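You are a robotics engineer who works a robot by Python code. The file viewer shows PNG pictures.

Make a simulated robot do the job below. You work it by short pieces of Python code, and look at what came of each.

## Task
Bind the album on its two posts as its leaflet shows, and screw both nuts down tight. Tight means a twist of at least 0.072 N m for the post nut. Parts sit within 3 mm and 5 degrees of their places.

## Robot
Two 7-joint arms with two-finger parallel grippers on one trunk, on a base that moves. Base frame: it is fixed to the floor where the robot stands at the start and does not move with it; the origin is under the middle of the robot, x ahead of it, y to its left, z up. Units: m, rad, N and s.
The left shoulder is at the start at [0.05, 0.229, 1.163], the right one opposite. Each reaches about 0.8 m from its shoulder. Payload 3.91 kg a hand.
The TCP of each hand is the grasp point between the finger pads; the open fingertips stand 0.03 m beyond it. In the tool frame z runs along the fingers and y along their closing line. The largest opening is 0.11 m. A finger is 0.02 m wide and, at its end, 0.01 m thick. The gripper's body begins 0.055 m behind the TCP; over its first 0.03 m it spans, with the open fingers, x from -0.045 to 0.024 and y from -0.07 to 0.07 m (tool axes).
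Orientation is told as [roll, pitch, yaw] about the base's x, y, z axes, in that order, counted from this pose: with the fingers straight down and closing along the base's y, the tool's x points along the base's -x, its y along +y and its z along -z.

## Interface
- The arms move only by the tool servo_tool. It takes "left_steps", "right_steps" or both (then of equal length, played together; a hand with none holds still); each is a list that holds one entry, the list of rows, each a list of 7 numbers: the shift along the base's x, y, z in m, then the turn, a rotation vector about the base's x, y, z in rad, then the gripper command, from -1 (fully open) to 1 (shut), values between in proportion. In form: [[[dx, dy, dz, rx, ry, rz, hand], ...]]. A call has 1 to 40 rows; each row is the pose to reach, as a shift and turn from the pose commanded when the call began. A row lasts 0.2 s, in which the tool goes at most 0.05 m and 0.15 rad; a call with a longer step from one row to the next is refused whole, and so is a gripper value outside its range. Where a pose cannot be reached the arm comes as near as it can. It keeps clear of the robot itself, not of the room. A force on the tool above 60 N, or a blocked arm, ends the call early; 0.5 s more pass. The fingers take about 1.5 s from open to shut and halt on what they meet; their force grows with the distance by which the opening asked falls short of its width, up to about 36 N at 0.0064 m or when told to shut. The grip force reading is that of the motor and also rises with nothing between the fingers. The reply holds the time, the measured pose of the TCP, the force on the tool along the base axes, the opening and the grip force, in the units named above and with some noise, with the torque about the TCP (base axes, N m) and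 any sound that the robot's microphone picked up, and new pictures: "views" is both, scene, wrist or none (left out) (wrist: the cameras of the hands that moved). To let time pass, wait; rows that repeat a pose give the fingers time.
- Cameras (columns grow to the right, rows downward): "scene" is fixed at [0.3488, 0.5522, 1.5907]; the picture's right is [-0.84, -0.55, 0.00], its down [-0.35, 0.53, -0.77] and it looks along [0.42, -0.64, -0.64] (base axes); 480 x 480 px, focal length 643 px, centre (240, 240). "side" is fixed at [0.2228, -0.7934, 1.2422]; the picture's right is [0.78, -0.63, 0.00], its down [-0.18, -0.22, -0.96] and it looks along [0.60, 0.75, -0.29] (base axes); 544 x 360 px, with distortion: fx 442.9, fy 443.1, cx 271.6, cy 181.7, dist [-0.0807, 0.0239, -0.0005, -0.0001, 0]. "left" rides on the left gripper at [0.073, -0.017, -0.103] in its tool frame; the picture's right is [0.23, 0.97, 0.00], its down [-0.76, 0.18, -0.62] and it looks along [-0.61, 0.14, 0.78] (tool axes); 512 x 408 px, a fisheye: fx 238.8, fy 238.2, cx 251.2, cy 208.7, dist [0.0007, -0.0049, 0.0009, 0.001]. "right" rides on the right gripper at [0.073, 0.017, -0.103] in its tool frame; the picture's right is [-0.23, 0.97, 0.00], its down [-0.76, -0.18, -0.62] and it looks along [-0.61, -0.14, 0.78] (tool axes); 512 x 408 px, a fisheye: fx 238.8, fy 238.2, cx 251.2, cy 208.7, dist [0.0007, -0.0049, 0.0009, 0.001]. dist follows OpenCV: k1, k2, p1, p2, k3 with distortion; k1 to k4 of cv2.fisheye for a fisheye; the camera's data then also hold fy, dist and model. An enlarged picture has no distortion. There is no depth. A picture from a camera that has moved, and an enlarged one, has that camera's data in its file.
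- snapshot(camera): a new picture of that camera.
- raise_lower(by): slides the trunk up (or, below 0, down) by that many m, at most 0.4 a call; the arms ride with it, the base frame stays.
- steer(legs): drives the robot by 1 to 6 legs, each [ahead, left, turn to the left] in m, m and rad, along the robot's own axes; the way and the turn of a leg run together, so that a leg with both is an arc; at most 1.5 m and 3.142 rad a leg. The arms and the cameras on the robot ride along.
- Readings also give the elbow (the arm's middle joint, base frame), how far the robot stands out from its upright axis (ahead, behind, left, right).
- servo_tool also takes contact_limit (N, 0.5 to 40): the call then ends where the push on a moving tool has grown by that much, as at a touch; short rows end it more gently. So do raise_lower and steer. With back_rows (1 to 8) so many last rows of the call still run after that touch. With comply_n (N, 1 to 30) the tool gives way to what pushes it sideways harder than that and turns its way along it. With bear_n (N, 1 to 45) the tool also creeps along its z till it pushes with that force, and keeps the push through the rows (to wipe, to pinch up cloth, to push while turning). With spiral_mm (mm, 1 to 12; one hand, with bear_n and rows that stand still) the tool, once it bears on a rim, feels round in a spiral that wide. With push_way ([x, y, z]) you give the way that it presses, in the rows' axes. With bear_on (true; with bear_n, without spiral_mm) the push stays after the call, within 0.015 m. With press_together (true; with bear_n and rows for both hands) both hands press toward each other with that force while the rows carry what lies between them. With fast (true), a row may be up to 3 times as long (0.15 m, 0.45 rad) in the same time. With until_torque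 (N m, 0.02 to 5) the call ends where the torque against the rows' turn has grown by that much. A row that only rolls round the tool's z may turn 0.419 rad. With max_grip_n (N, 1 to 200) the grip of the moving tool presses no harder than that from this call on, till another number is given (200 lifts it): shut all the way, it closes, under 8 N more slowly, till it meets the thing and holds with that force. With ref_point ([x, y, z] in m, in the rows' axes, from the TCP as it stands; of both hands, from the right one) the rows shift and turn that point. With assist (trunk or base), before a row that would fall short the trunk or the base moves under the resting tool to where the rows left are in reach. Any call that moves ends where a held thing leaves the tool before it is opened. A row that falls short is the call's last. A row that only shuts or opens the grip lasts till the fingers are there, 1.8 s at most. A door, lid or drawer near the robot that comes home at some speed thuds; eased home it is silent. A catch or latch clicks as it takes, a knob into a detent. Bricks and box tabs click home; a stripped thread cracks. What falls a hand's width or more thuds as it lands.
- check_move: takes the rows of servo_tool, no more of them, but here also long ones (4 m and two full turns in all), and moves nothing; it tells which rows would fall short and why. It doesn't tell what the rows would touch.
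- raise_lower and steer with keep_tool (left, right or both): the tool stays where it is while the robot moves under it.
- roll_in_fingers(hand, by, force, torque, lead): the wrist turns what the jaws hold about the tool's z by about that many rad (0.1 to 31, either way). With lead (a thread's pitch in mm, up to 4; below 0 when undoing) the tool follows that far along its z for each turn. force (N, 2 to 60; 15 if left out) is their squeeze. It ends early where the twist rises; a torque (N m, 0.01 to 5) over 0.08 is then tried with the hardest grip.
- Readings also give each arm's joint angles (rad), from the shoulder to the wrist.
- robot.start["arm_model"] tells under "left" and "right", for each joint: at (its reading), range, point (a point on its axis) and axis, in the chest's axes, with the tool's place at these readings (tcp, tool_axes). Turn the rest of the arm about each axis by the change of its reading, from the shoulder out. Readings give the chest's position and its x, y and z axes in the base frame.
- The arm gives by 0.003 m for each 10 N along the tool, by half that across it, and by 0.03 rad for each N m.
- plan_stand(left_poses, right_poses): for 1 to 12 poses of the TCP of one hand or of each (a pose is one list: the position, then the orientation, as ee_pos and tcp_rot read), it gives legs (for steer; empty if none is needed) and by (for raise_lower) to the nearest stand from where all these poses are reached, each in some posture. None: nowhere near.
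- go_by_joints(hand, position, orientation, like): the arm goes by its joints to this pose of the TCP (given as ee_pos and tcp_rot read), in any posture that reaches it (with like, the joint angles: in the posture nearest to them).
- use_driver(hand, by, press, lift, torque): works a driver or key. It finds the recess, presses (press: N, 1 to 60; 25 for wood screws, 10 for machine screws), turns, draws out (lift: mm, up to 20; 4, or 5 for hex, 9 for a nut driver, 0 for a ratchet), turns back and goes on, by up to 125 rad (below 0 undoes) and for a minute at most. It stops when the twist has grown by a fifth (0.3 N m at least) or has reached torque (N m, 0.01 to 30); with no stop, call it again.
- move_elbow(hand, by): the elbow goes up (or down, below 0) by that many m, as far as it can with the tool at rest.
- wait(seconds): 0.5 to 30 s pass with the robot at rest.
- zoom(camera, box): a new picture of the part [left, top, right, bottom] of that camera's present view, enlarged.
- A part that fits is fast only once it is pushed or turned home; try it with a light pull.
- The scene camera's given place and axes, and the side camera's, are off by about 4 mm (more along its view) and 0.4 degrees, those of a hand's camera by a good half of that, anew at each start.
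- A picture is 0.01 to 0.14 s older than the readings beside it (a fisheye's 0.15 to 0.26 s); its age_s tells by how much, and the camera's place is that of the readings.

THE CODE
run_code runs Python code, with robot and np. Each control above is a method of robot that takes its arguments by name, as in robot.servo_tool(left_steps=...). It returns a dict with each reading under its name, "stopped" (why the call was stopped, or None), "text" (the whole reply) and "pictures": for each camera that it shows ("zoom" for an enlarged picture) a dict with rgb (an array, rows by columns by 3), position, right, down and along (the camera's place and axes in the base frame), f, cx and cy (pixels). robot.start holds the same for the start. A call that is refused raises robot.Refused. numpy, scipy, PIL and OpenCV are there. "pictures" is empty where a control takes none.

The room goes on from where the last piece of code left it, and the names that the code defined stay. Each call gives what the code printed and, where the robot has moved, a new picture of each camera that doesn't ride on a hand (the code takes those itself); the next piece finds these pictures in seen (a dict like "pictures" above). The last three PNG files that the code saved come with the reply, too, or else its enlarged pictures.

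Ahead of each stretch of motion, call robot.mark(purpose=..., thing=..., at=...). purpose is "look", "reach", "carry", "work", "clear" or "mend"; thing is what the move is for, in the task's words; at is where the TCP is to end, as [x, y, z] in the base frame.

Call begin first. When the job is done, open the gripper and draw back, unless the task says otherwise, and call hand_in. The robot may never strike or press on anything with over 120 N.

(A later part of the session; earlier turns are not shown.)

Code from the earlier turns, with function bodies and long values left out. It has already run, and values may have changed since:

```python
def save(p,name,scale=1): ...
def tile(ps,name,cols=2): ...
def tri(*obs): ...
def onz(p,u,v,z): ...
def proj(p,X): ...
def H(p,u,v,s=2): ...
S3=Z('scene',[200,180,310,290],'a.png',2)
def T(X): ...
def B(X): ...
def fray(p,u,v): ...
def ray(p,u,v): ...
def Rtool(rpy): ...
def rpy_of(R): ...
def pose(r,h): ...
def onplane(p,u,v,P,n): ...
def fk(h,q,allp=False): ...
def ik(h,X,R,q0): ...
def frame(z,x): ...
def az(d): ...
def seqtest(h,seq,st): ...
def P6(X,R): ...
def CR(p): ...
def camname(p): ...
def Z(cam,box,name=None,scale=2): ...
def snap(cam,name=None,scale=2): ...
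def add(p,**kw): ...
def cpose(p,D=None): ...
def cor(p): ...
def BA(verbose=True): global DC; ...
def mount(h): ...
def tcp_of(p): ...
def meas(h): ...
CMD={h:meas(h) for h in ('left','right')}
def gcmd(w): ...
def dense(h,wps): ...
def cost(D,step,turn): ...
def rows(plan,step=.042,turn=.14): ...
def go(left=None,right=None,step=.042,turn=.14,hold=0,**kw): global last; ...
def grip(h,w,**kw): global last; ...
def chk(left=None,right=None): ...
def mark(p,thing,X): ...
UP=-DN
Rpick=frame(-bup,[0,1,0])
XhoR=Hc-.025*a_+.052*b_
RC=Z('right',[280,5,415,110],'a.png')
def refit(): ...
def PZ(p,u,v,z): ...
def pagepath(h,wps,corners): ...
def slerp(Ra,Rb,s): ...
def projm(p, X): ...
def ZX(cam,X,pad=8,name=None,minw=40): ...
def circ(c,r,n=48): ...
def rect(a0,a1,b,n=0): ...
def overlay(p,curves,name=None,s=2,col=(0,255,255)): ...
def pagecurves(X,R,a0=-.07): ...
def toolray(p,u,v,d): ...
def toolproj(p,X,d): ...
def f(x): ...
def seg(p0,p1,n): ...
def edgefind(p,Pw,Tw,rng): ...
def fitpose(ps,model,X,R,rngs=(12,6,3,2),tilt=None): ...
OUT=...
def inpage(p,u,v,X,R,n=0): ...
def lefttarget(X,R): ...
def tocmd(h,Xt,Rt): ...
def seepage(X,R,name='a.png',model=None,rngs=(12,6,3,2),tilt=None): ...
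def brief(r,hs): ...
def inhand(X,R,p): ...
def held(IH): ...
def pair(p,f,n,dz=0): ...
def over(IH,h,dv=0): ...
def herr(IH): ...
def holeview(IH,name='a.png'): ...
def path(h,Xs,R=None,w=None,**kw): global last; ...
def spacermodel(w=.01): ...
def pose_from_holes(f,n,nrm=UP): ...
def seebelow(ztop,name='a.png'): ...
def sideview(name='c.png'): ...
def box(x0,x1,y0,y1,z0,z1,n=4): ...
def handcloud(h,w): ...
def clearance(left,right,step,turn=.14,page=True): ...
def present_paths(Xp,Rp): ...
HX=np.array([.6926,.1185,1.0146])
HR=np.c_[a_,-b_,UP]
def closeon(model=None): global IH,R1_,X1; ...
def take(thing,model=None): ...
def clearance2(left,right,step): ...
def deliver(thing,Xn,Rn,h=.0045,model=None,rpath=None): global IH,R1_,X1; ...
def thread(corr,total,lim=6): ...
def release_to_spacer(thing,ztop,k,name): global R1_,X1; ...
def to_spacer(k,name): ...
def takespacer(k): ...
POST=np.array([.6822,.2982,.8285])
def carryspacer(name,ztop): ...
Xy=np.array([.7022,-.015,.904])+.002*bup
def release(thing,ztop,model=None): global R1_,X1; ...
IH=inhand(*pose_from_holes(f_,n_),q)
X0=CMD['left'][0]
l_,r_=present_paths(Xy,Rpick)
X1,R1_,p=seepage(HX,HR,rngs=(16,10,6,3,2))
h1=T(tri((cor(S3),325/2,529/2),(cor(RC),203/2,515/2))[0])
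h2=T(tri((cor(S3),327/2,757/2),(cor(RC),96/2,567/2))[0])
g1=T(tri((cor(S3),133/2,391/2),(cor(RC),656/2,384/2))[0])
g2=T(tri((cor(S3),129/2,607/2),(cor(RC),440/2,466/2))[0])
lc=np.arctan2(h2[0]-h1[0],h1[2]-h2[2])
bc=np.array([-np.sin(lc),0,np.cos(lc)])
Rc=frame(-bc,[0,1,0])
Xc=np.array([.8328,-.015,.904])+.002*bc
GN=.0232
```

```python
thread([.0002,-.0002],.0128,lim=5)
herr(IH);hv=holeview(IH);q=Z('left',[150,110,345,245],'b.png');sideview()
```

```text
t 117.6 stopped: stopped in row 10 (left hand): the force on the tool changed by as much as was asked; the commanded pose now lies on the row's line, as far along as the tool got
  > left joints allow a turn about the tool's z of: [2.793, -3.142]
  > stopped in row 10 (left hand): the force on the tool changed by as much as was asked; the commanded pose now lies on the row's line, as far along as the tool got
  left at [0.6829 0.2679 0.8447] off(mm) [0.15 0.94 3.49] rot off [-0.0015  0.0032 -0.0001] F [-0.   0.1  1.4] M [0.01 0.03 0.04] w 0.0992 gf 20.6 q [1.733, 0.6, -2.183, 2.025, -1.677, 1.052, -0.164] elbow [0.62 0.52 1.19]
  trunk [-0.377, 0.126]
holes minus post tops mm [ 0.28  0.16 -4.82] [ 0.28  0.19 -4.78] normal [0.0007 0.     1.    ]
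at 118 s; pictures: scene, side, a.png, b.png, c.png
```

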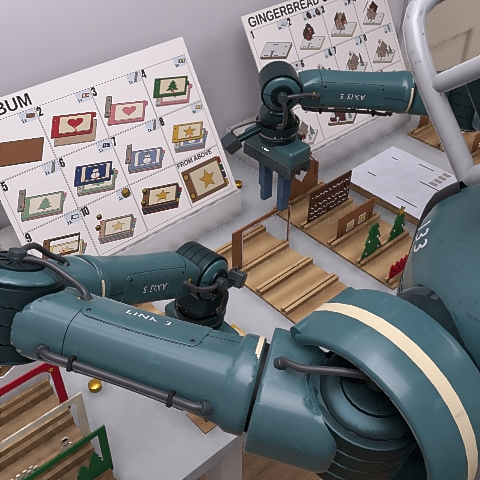

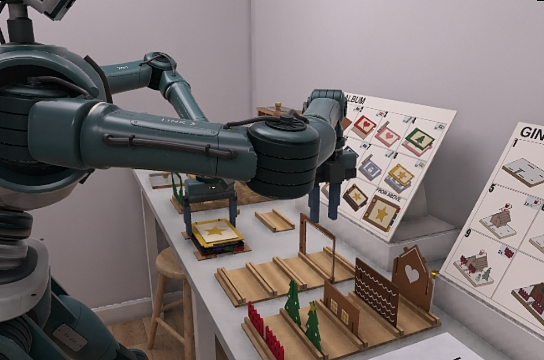

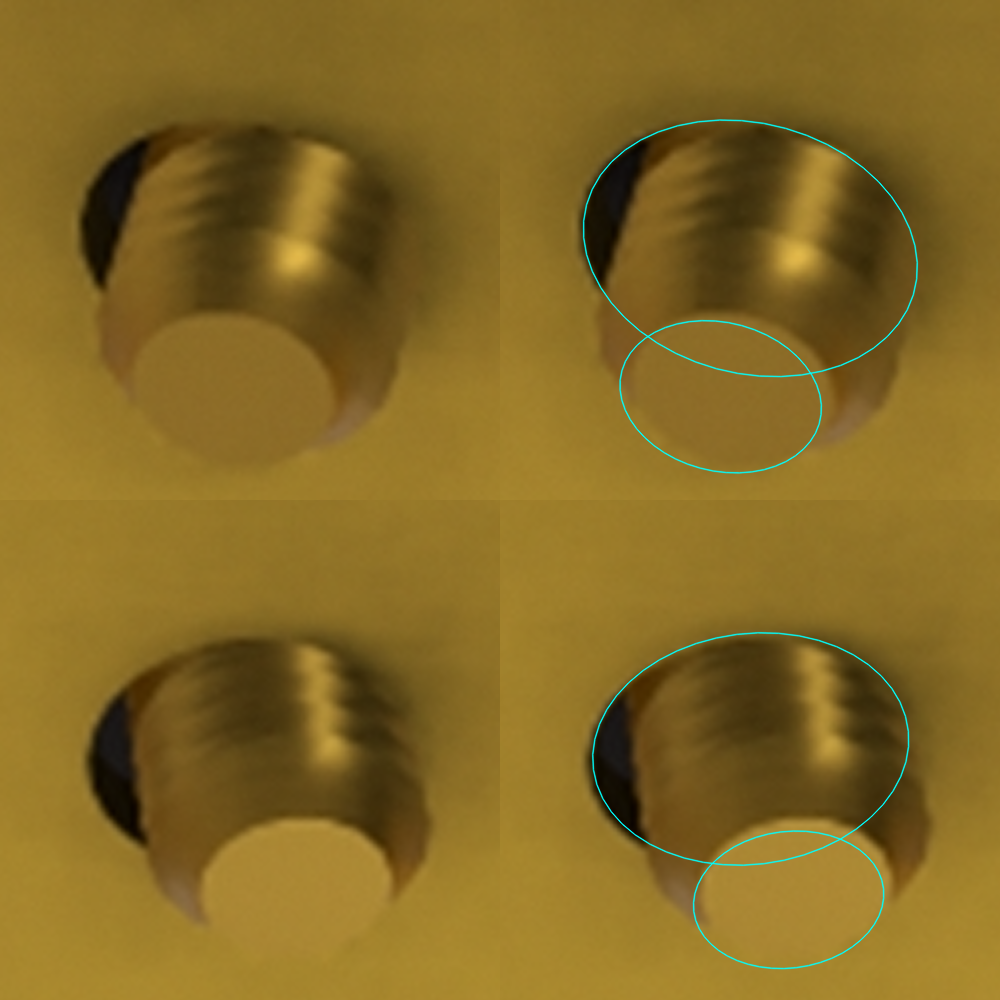

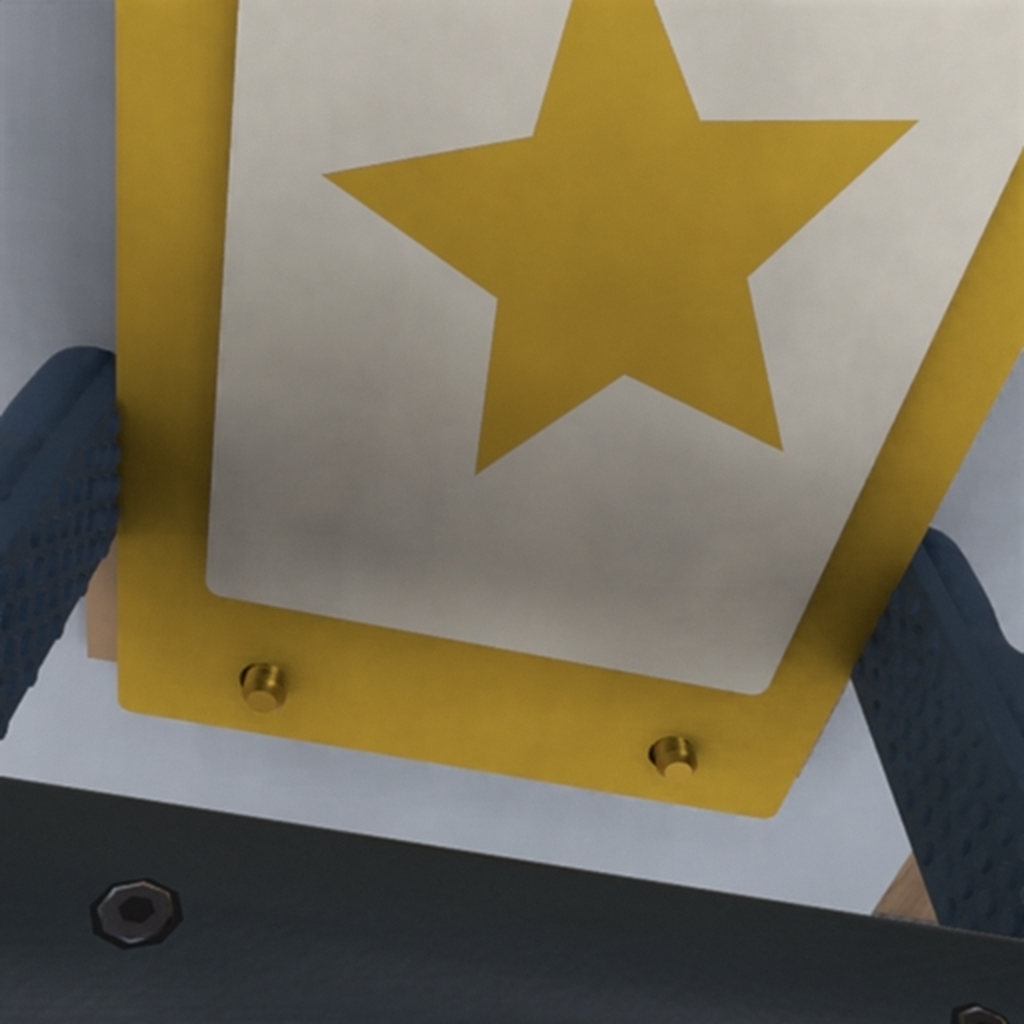

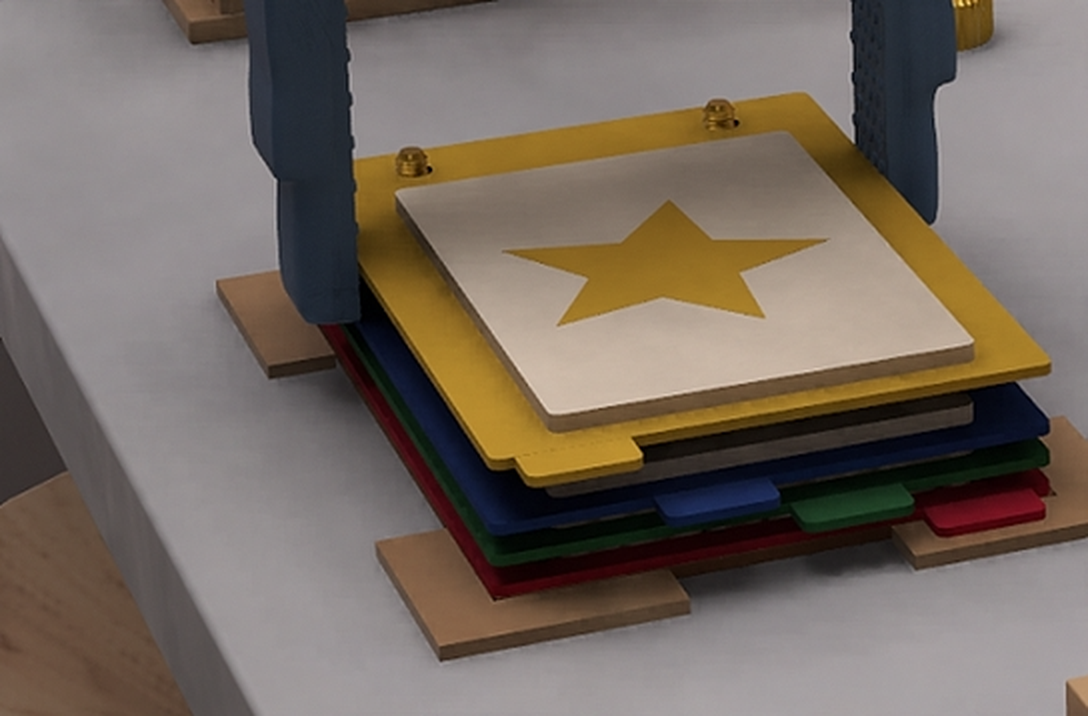

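```python
X0=CMD['left'][0]
path('left',[X0+[du,0,-dz] for du,dz in ((-.0004,0),(-.0007,.0004),(-.0007,.001),(-.0007,.0017),(-.0007,.0024))],contact_limit=5)
herr(IH);hv=holeview(IH);sideview()
```

```text
t 119.2 stopped: stopped in row 5 (left hand): the force on the tool changed by as much as was asked; the commanded pose now lies on the row's line, as far along as the tool got
  > left joints allow a turn about the tool's z of: [2.793, -3.142]
  > stopped in row 5 (left hand): the force on the tool changed by as much as was asked; the commanded pose now lies on the row's line, as far along as the tool got
  left at [0.6825 0.2669 0.8456] off(mm) [ 0.26 -1.07  3.31] rot off [-0.0015  0.0011 -0.0019] F [-0.   0.1  0.7] M [0.03 0.04 0.01] w 0.0992 gf 20.8 q [1.731, 0.597, -2.183, 2.026, -1.677, 1.054, -0.161] elbow [0.62 0.52 1.19]
  trunk [-0.377, 0.126]
holes minus post tops mm [-0.12 -1.   -3.99] [-0.12 -0.86 -3.88] normal [0.0018 0.0015 1.    ]
at 119 s; pictures: scene, side, a.png, c.png
```

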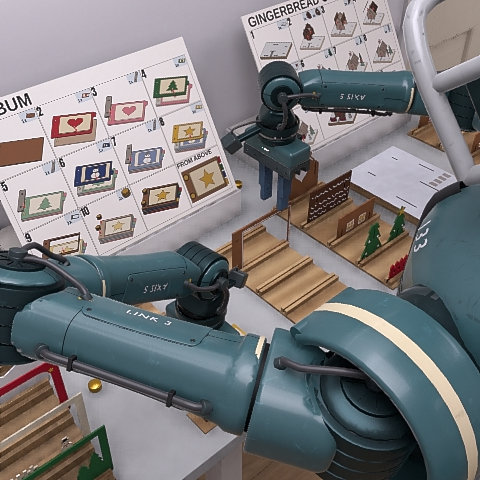

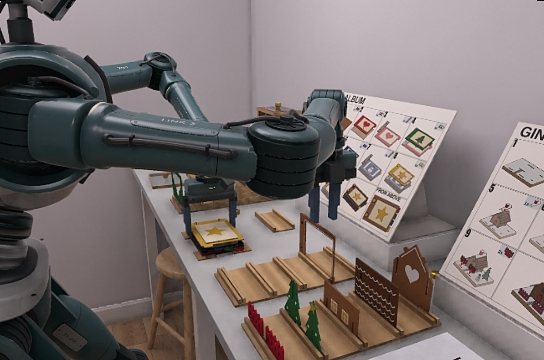

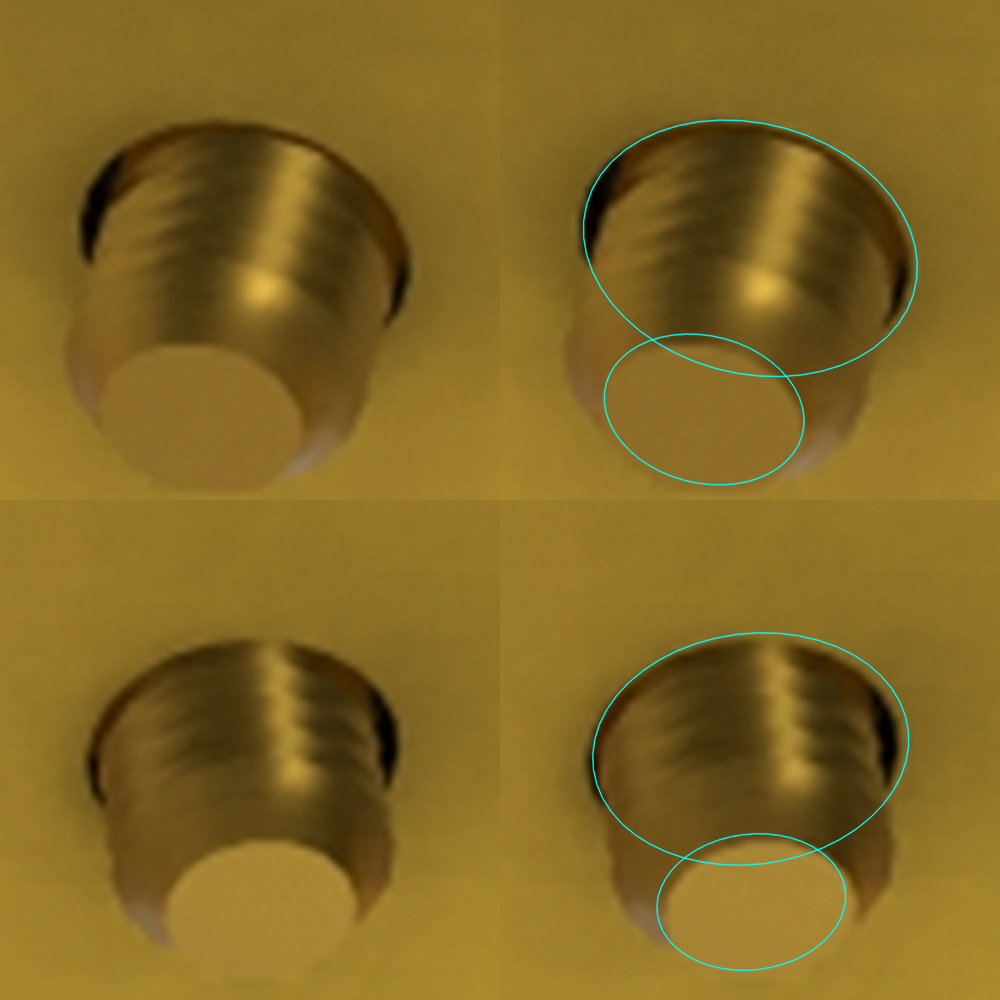

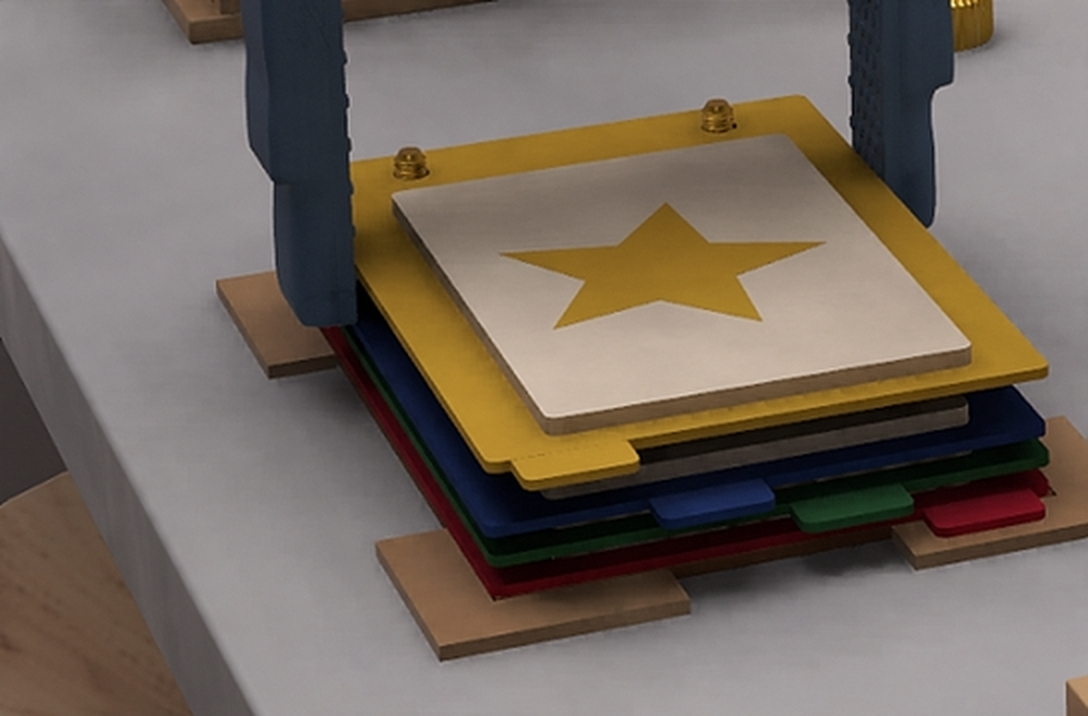

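```python
print(release('yellow star page',.8195));print(R1_)
sideview();snap('right','a.png')
```

```text
t 119.7 stopped: None
  > left joints allow a turn about the tool's z of: [2.793, -3.142]
  left at [0.6825 0.2676 0.8463] off(mm) [0.02 0.73 0.73] rot off [-0.0063 -0.0063 -0.0007] F [-0.1 -0.5  0.3] M [-0.02 -0.01 -0.01] w 0.1097 gf 0.0 q [1.731, 0.604, -2.183, 2.033, -1.689, 1.047, -0.155] elbow [0.62 0.52 1.19]
  trunk [-0.377, 0.126]
fit pts 134 inliers 130
page [0.6825 0.2381 0.8201] TCP in page mm [29.5387 -0.0041 26.1418] rot [ 0.0015  0.0021 -0.0034]
True
[[ 0.0001 -1.     -0.0014]
 [ 1.      0.0001 -0.0008]
 [ 0.0008 -0.0014  1.    ]]
at 120 s; pictures: scene, side, b.png, c.png, a.png
```

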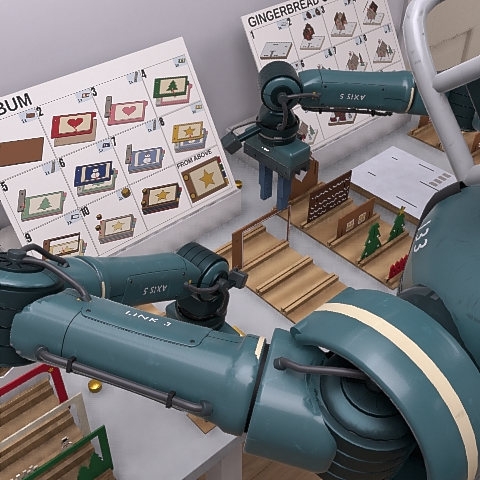

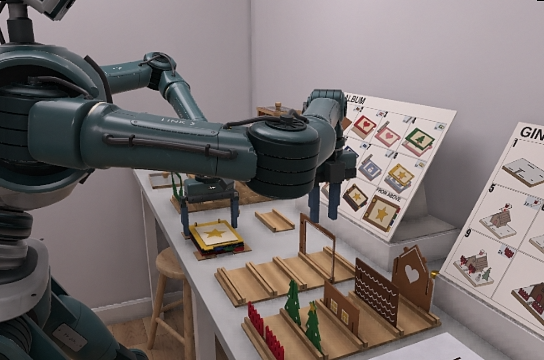

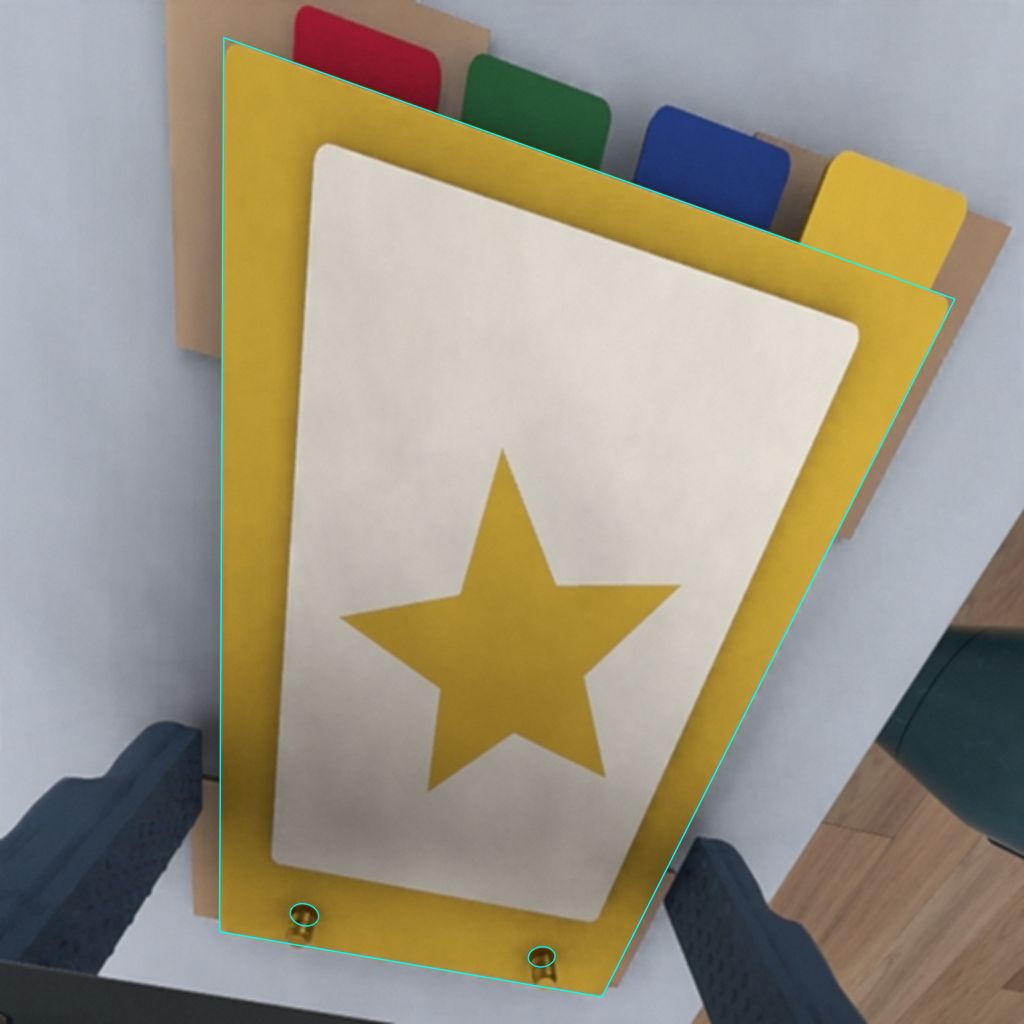

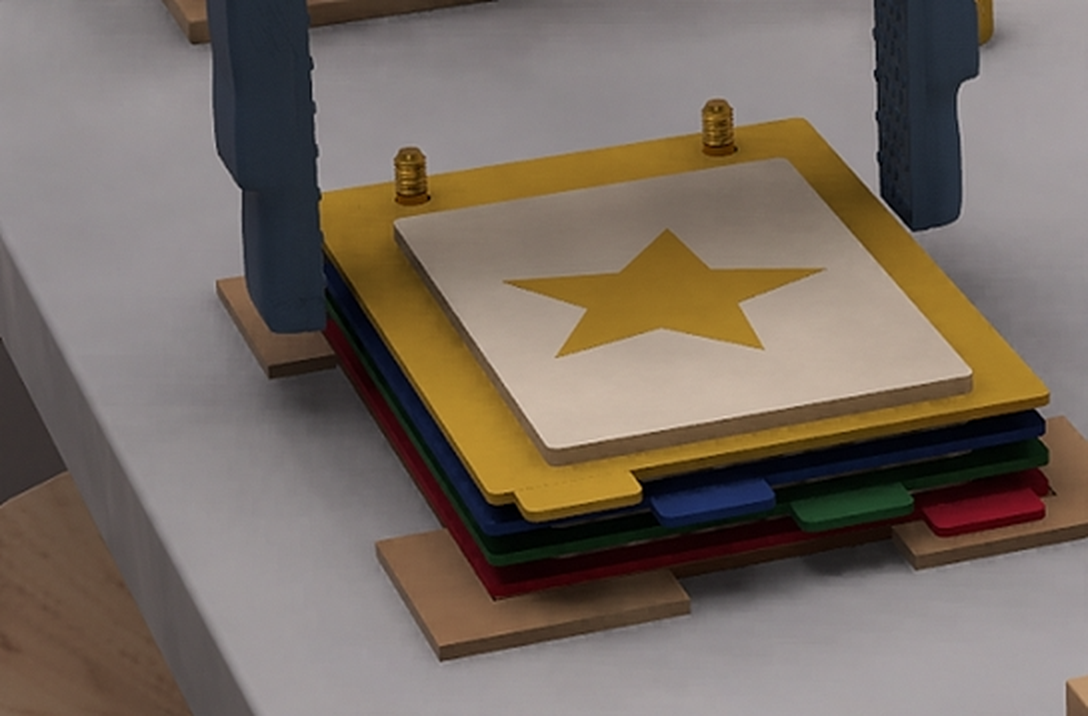

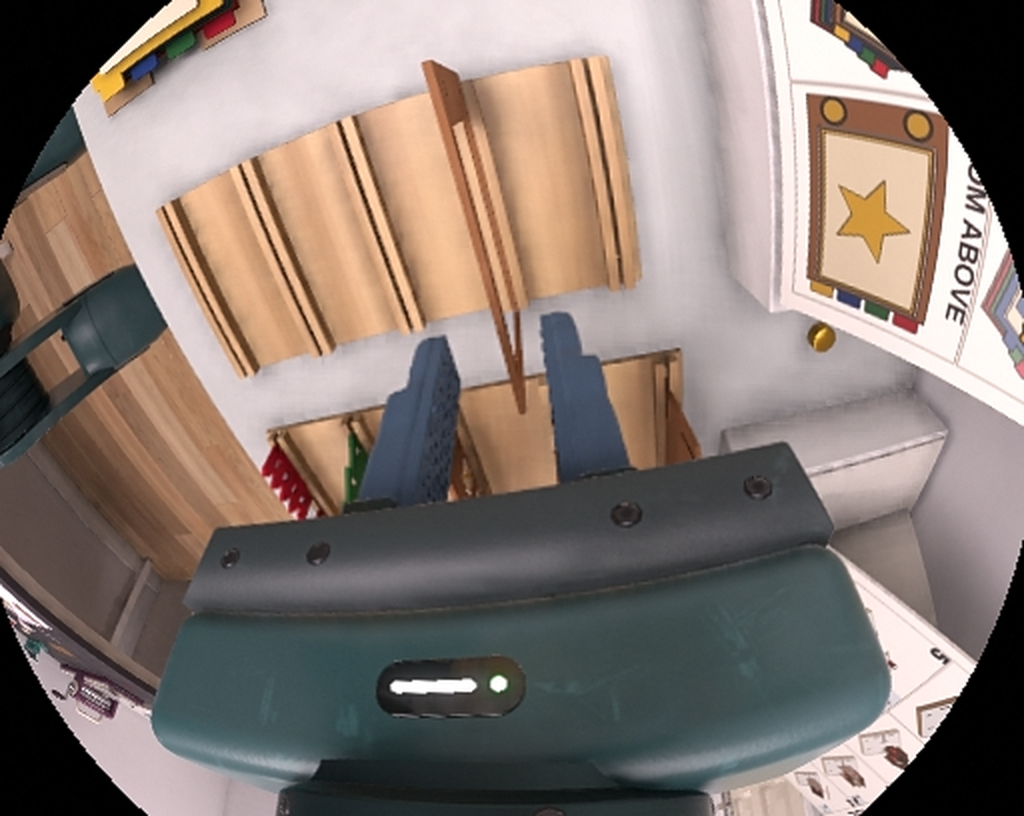

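```python
N2a=Z('right',[345,120,490,255],'b.png')
mark('reach','front cover',Xc)
Xc=Xc-.001*UP
go(right=[(Xc,Rc,.03)],step=.015)
grip('right',0,max_grip_n=25)
snap('right','a.png')
l_,r_=present_paths(Xc,Rc);print(clearance(l_,r_,.03))
```

```text
t 121.2 stopped: None
  > right joints allow a turn about the tool's z of: [3.665, -2.269]
  right at [ 0.8312 -0.0139  0.9064] off(mm) [-1.62  1.07  1.39] rot off [ 0.0038 -0.002   0.0005] F [-0.5  0.4  0. ] M [0.02 0.01 0.  ] w 0.0297 gf 0.1 q [1.344, 0.532, -1.421, 1.461, -1.768, 1.578, -0.653] elbow [ 0.63 -0.24  1.1 ]
  trunk [-0.377, 0.126]
t 122.3 stopped: None
  > right joints allow a turn about the tool's z of: [3.665, -2.269]
  right at [ 0.8312 -0.0141  0.9062] off(mm) [-1.58  0.89  1.19] rot off [ 0.0039 -0.002   0.0003] F [0.5 0.6 0. ] M [ 0.04 -0.01  0.02] w 0.0025 gf 29.6 q [1.344, 0.532, -1.421, 1.461, -1.768, 1.578, -0.653] elbow [ 0.63 -0.24  1.1 ]
  trunk [-0.377, 0.126]
[0.132 0.133 0.136 0.143 0.153 0.156 0.155 0.138 0.122 0.104 0.086 0.07
 0.059 0.051 0.042 0.032 0.024 0.017 0.014 0.014]
at 122 s; pictures: scene, side, b.png, a.png
```

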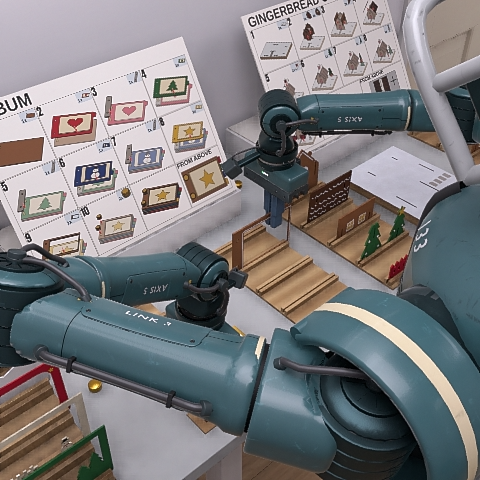

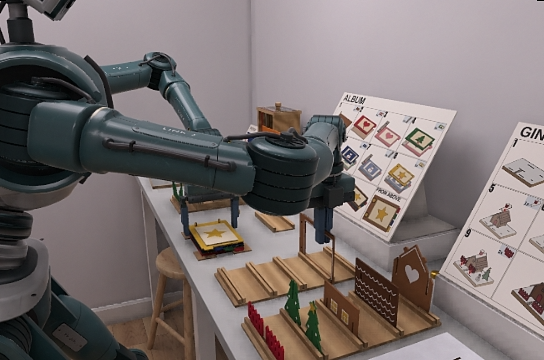

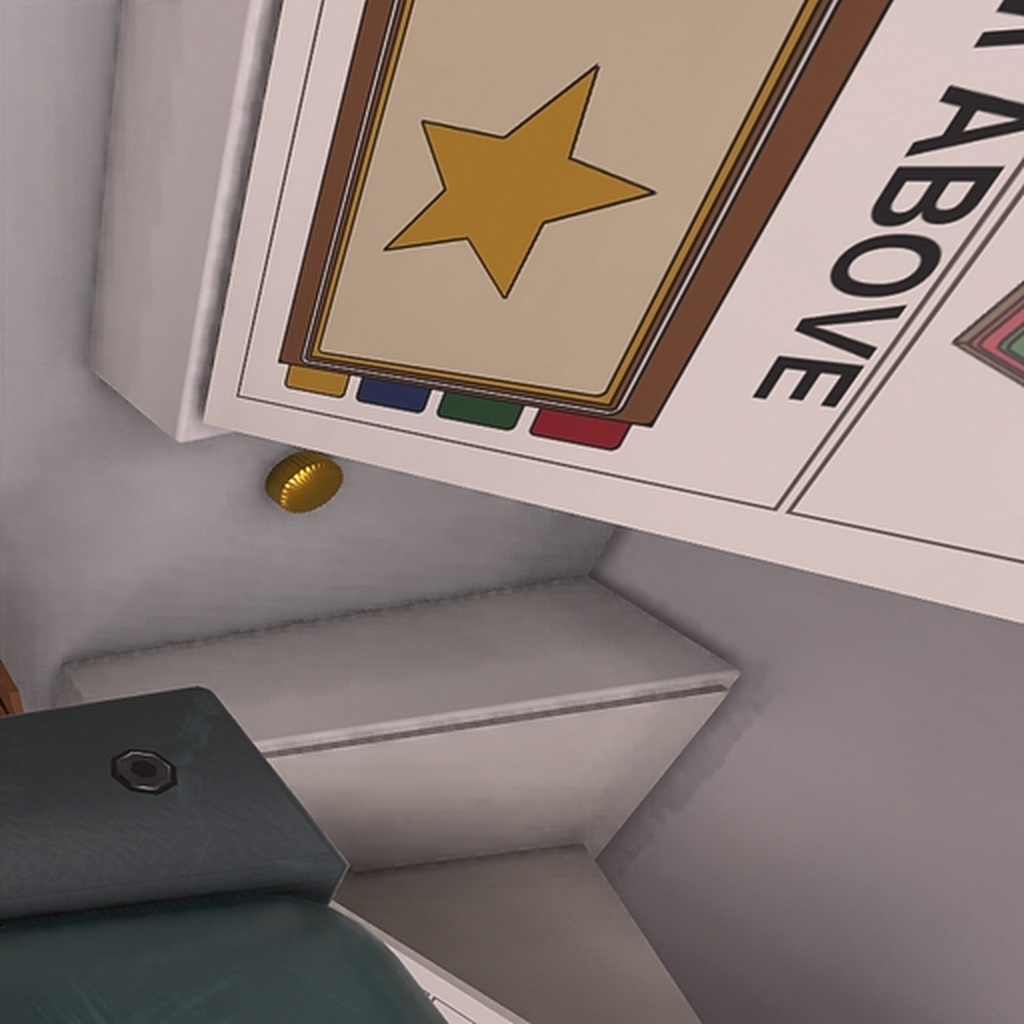

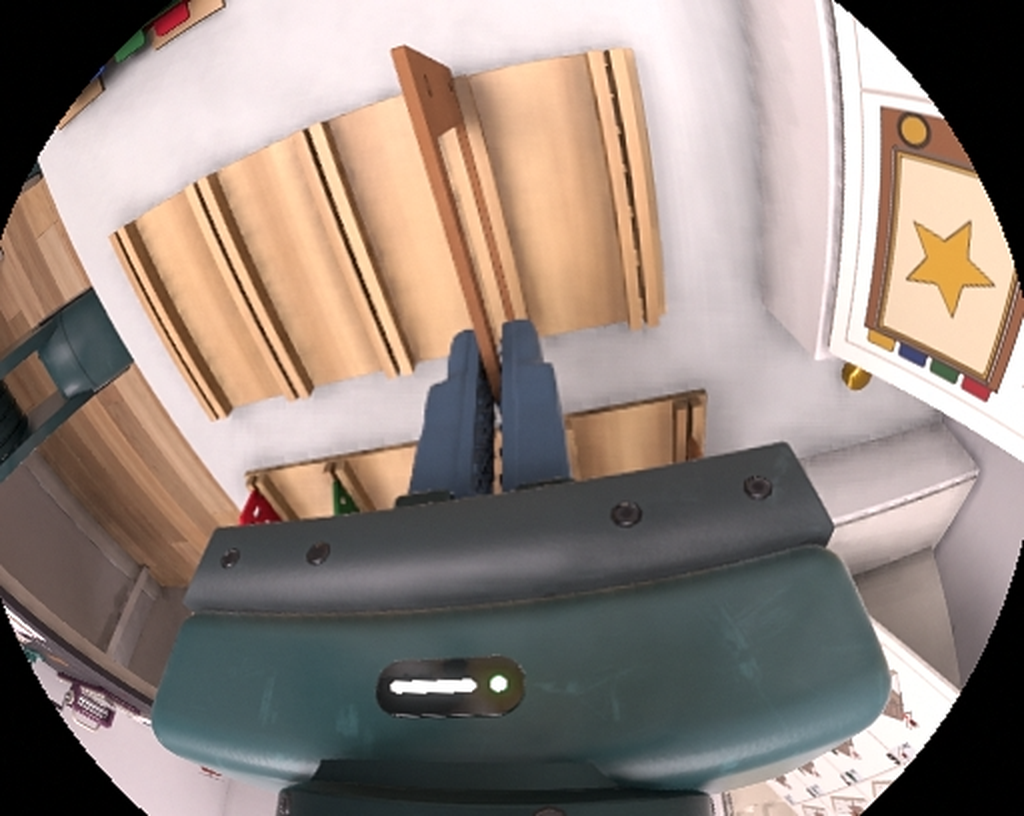

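```python
PREL=np.array([.7222,.1272,1.069])
l_,r_=present_paths(Xc,Rc)
mark('carry','front cover',XhoR)
go(left=l_,right=r_,step=.03)
X1,R1_,p=seepage(HX+[0,.001,.004],HR,rngs=(14,10,6,3,2))
save(p,'b.png',2)
```

```text
t 126.8 stopped: None
  > left joints allow a turn about the tool's z of: [1.571, -5.061]
  > right joints allow a turn about the tool's z of: [3.84, -3.491]
  left at [0.7228 0.1285 1.0692] off(mm) [0.58 1.29 0.15] rot off [-0.0032 -0.0025 -0.0013] F [0.6 0.2 0. ] M [ 0.03  0.01 -0.03] w 0.1097 gf 0.1 q [2.004, 0.257, -1.756, 1.67, -1.161, 1.464, -1.527] elbow [0.64 0.42 1.29]
  right at [0.6789 0.0632 1.022 ] off(mm) [-0.37 -0.06  1.97] rot off [-0.005   0.0025 -0.0013] F [ 0.8  0.3 -0.5] M [ 0.01 -0.01 -0.03] w 0.0025 gf 21.9 q [0.759, 0.885, -0.983, 1.885, -0.527, 0.997, 0.08] elbow [ 0.51 -0.33  1.01]
  trunk [-0.377, 0.126]
fit pts 127 inliers 106
page [0.6951 0.1201 1.0199] TCP in page mm [28.5039  1.0194 49.5309] rot [-0.0008 -0.0099  0.0075]
at 127 s; pictures: scene, side, a.png, b.png
```

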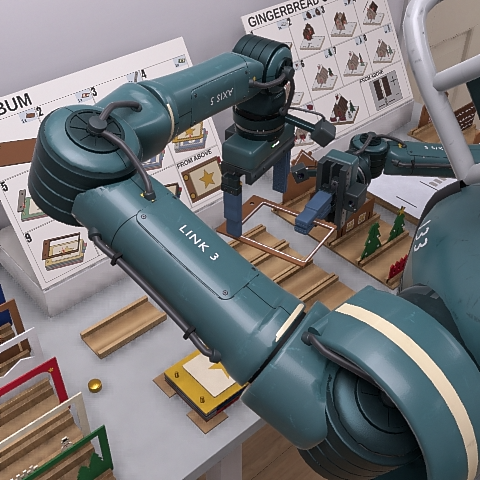

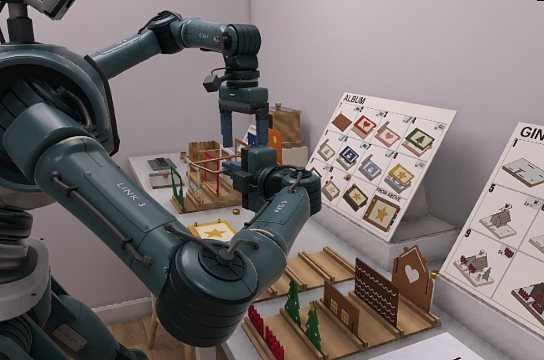

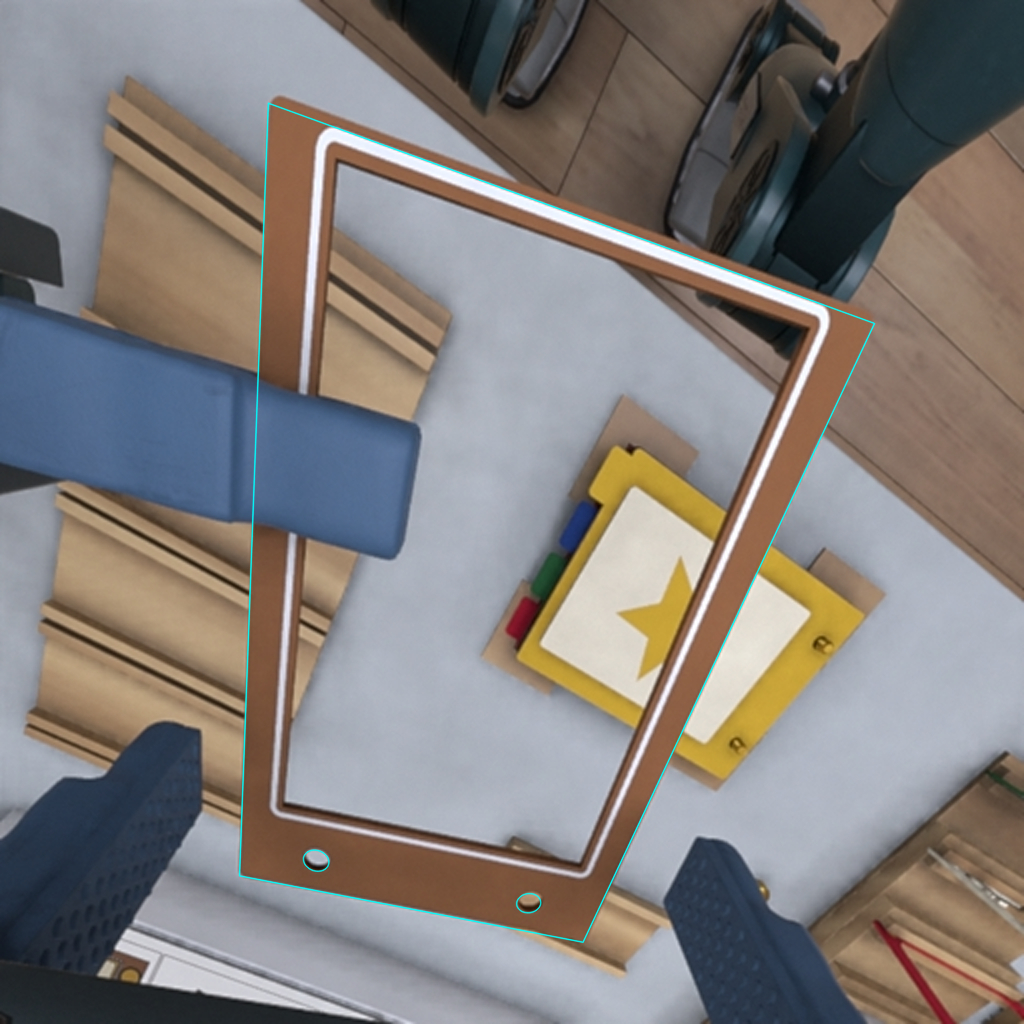

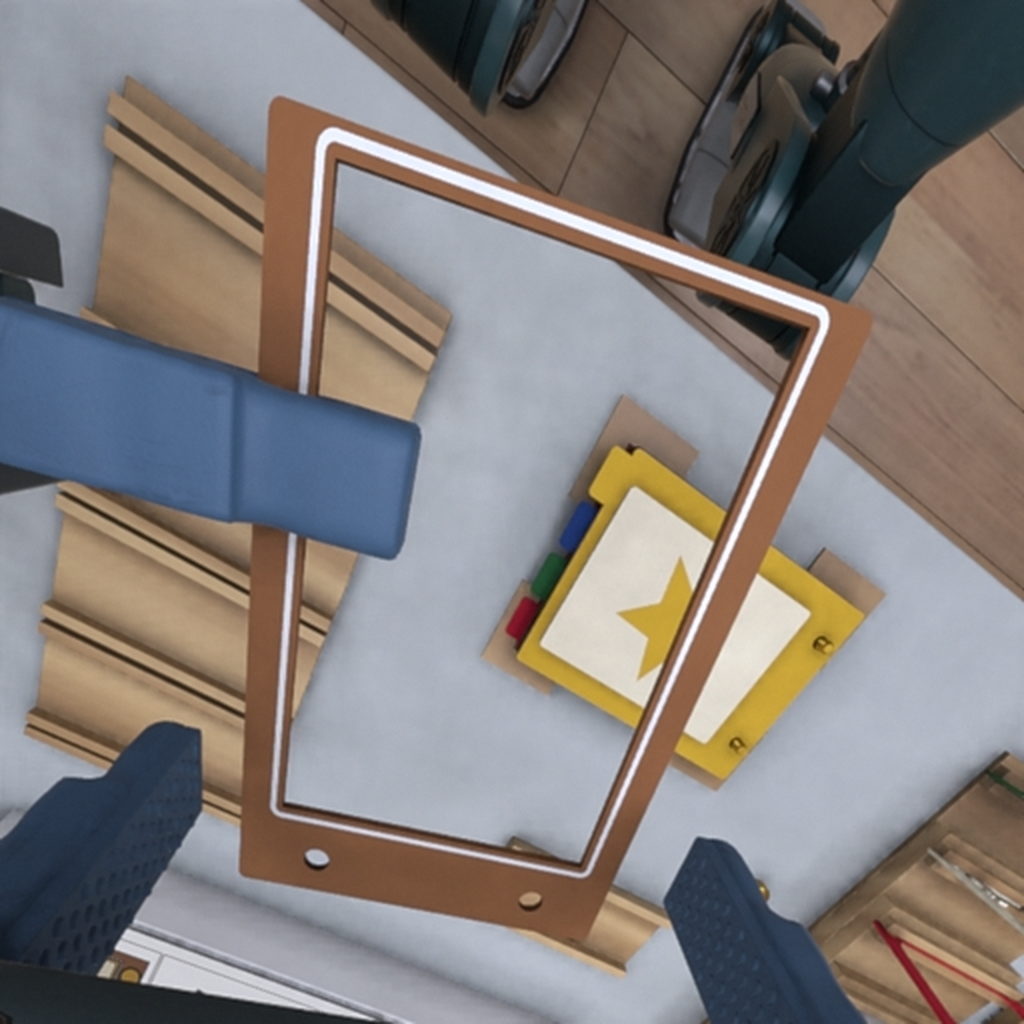

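```python
X1,R1_,p=seepage(X1-.002*R1_[:,0],R1_,rngs=(4,3,3,2,2))
for u,v in [(317,160),(272,790),(570,205),(430,847),(826,335),(600,862)]: print('trim',inpage(p,u,v,X1,R1_))
for u,v in [(333,170),(281,790),(570,237),(430,836),(808,340),(590,855)]: print('win',inpage(p,u,v,X1,R1_))
```

```text
fit pts 129 inliers 122
page [0.6939 0.1199 1.0204] TCP in page mm [30.1712  0.613  48.7131] rot [0.0057 0.0005 0.0071]
trim [-0.065  -0.0426  0.    ]
trim [ 0.0419 -0.0427  0.    ]
trim [-0.0697 -0.0041 -0.    ]
trim [ 0.0489 -0.0012 -0.    ]
trim [-0.0657  0.0431 -0.    ]
trim [0.0428 0.0442 0.    ]
win [-0.0646 -0.0401  0.    ]
win [ 0.0414 -0.0406  0.    ]
win [-0.0664 -0.0029  0.    ]
win [ 0.0456 -0.0019 -0.    ]
win [-0.0644  0.0404  0.    ]
win [0.0414 0.0408 0.    ]
at 127 s; pictures: a.png
```

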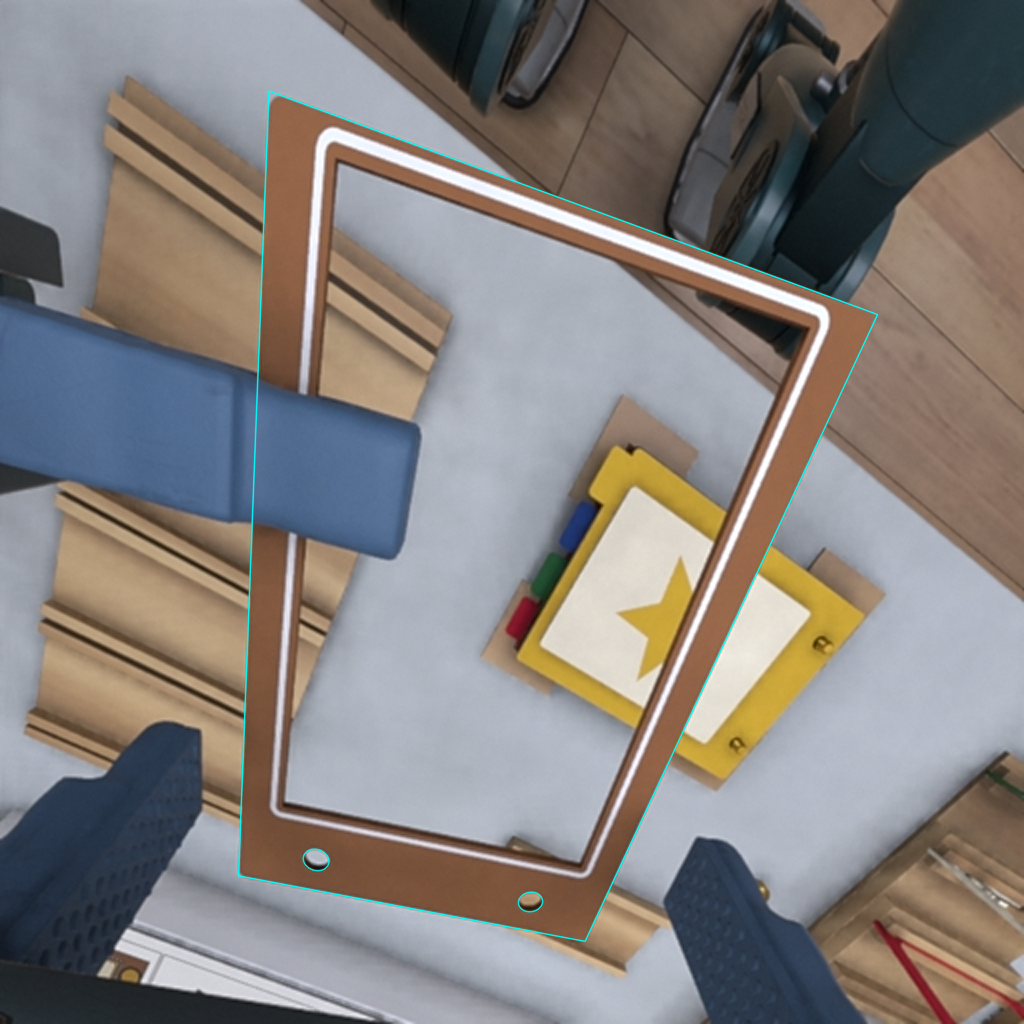

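```python
_seepage=seepage
def seepage(X,R,name='a.png',model=None,rngs=(12,6,3,2),tilt=None):
    if model!='cover': return _seepage(X,R,name,model,rngs,tilt)
    p=Z('left',[145,0,375,240])
    X,R=fitpose([p],OUT[:3],X,R,(9,5,3),tilt=.003)
    return _seepage(X,R,name,None,(2,2))
def closeon(model=None,lo=.020,hi=.0252):
    global X1,R1_,IH
    for i in range(3):
        X1,R1_,p=seepage(X1,R1_,model=model)
        d=R1_.T@(tcp_of(p)[0]-X1)
        if abs(d[1])<.002 and lo<d[2]<hi:
            grip('left',0,max_grip_n=18)
            X1,R1_,p=seepage(X1,R1_,model=model);IH=inhand(X1,R1_,p);return True
        if i==2 or abs(d[1])>.006 or abs(d[2]-GN)>.008: break
        go(left=[(CMD['left'][0]-R1_@[0,d[1],.7*(d[2]-GN)],None,.107)])
    print('not closed');return False
GN=.0256
Xt,Rt=tocmd('left',*lefttarget(X1,R1_))
mark('reach','front cover',Xt)
go(left=[(Xt+.012*R1_[:,2],Rt),(Xt,Rt)],step=.008)
closeon('cover',.024,.027)
Z('right',[170,10,290,180],'b.png')
```

```text
t 127.9 stopped: None
  > left joints allow a turn about the tool's z of: [1.571, -5.061]
  left at [0.7207 0.128  1.0448] off(mm) [-1.61  1.65 -1.06] rot off [-0.0092 -0.      0.0059] F [-0.5 -0.2 -0.4] M [-0.01  0.03  0.04] w 0.1097 gf 0.1 q [1.963, 0.26, -1.778, 1.696, -1.203, 1.415, -1.511] elbow [0.64 0.42 1.27]
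  trunk [-0.377, 0.126]
fit pts 105 inliers 103
fit pts 132 inliers 128
page [0.6917 0.1211 1.0169] TCP in page mm [29.7578 -1.0649 28.0054] rot [-0.0066  0.0002 -0.002 ]
t 128.7 stopped: None
  > left joints allow a turn about the tool's z of: [1.571, -5.061]
  left at [0.7218 0.1291 1.0439] off(mm) [-0.24  1.72 -0.29] rot off [-0.0102 -0.0017  0.006 ] F [-0.7 -0.4  0.2] M [-0.01  0.02 -0.02] w 0.107 gf 0.0 q [1.962, 0.265, -1.78, 1.702, -1.206, 1.414, -1.511] elbow [0.64 0.42 1.27]
  trunk [-0.377, 0.126]
fit pts 103 inliers 99
fit pts 131 inliers 125
page [0.6928 0.1208 1.0201] TCP in page mm [30.0761  0.2556 23.8794] rot [-0.0062 -0.0006 -0.0019]
t 129.2 stopped: None
  > left joints allow a turn about the tool's z of: [1.571, -5.061]
  left at [0.7215 0.128  1.0455] off(mm) [-0.54  0.89  0.13] rot off [-0.0089 -0.0001  0.0041] F [ 0.2  0.4 -0.8] M [ 0.02 -0.01  0.02] w 0.107 gf 0.1 q [1.963, 0.264, -1.778, 1.702, -1.204, 1.415, -1.511] elbow [0.64 0.42 1.27]
  trunk [-0.377, 0.126]
fit pts 103 inliers 101
fit pts 130 inliers 115
page [0.6927 0.1202 1.0215] TCP in page mm [29.7884 -0.0839 24.0819] rot [-0.0042 -0.0007 -0.0025]
t 130.0 stopped: None
  > left joints allow a turn about the tool's z of: [1.571, -5.061]
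  left at [0.7215 0.128  1.0457] off(mm) [-0.53  0.87  0.33] rot off [-0.0091 -0.0001  0.0041] F [-0.4 -0.2 -0.1] M [-0.01  0.03  0.  ] w 0.0992 gf 16.5 q [1.963, 0.264, -1.778, 1.702, -1.204, 1.415, -1.511] elbow [0.64 0.42 1.27]
  trunk [-0.377, 0.126]
fit pts 103 inliers 101
fit pts 129 inliers 124
page [0.6927 0.1201 1.0207] TCP in page mm [29.8191 -0.0934 25.0866] rot [-0.0063 -0.0005 -0.004 ]
at 130 s; pictures: scene, side, a.png, b.png
```

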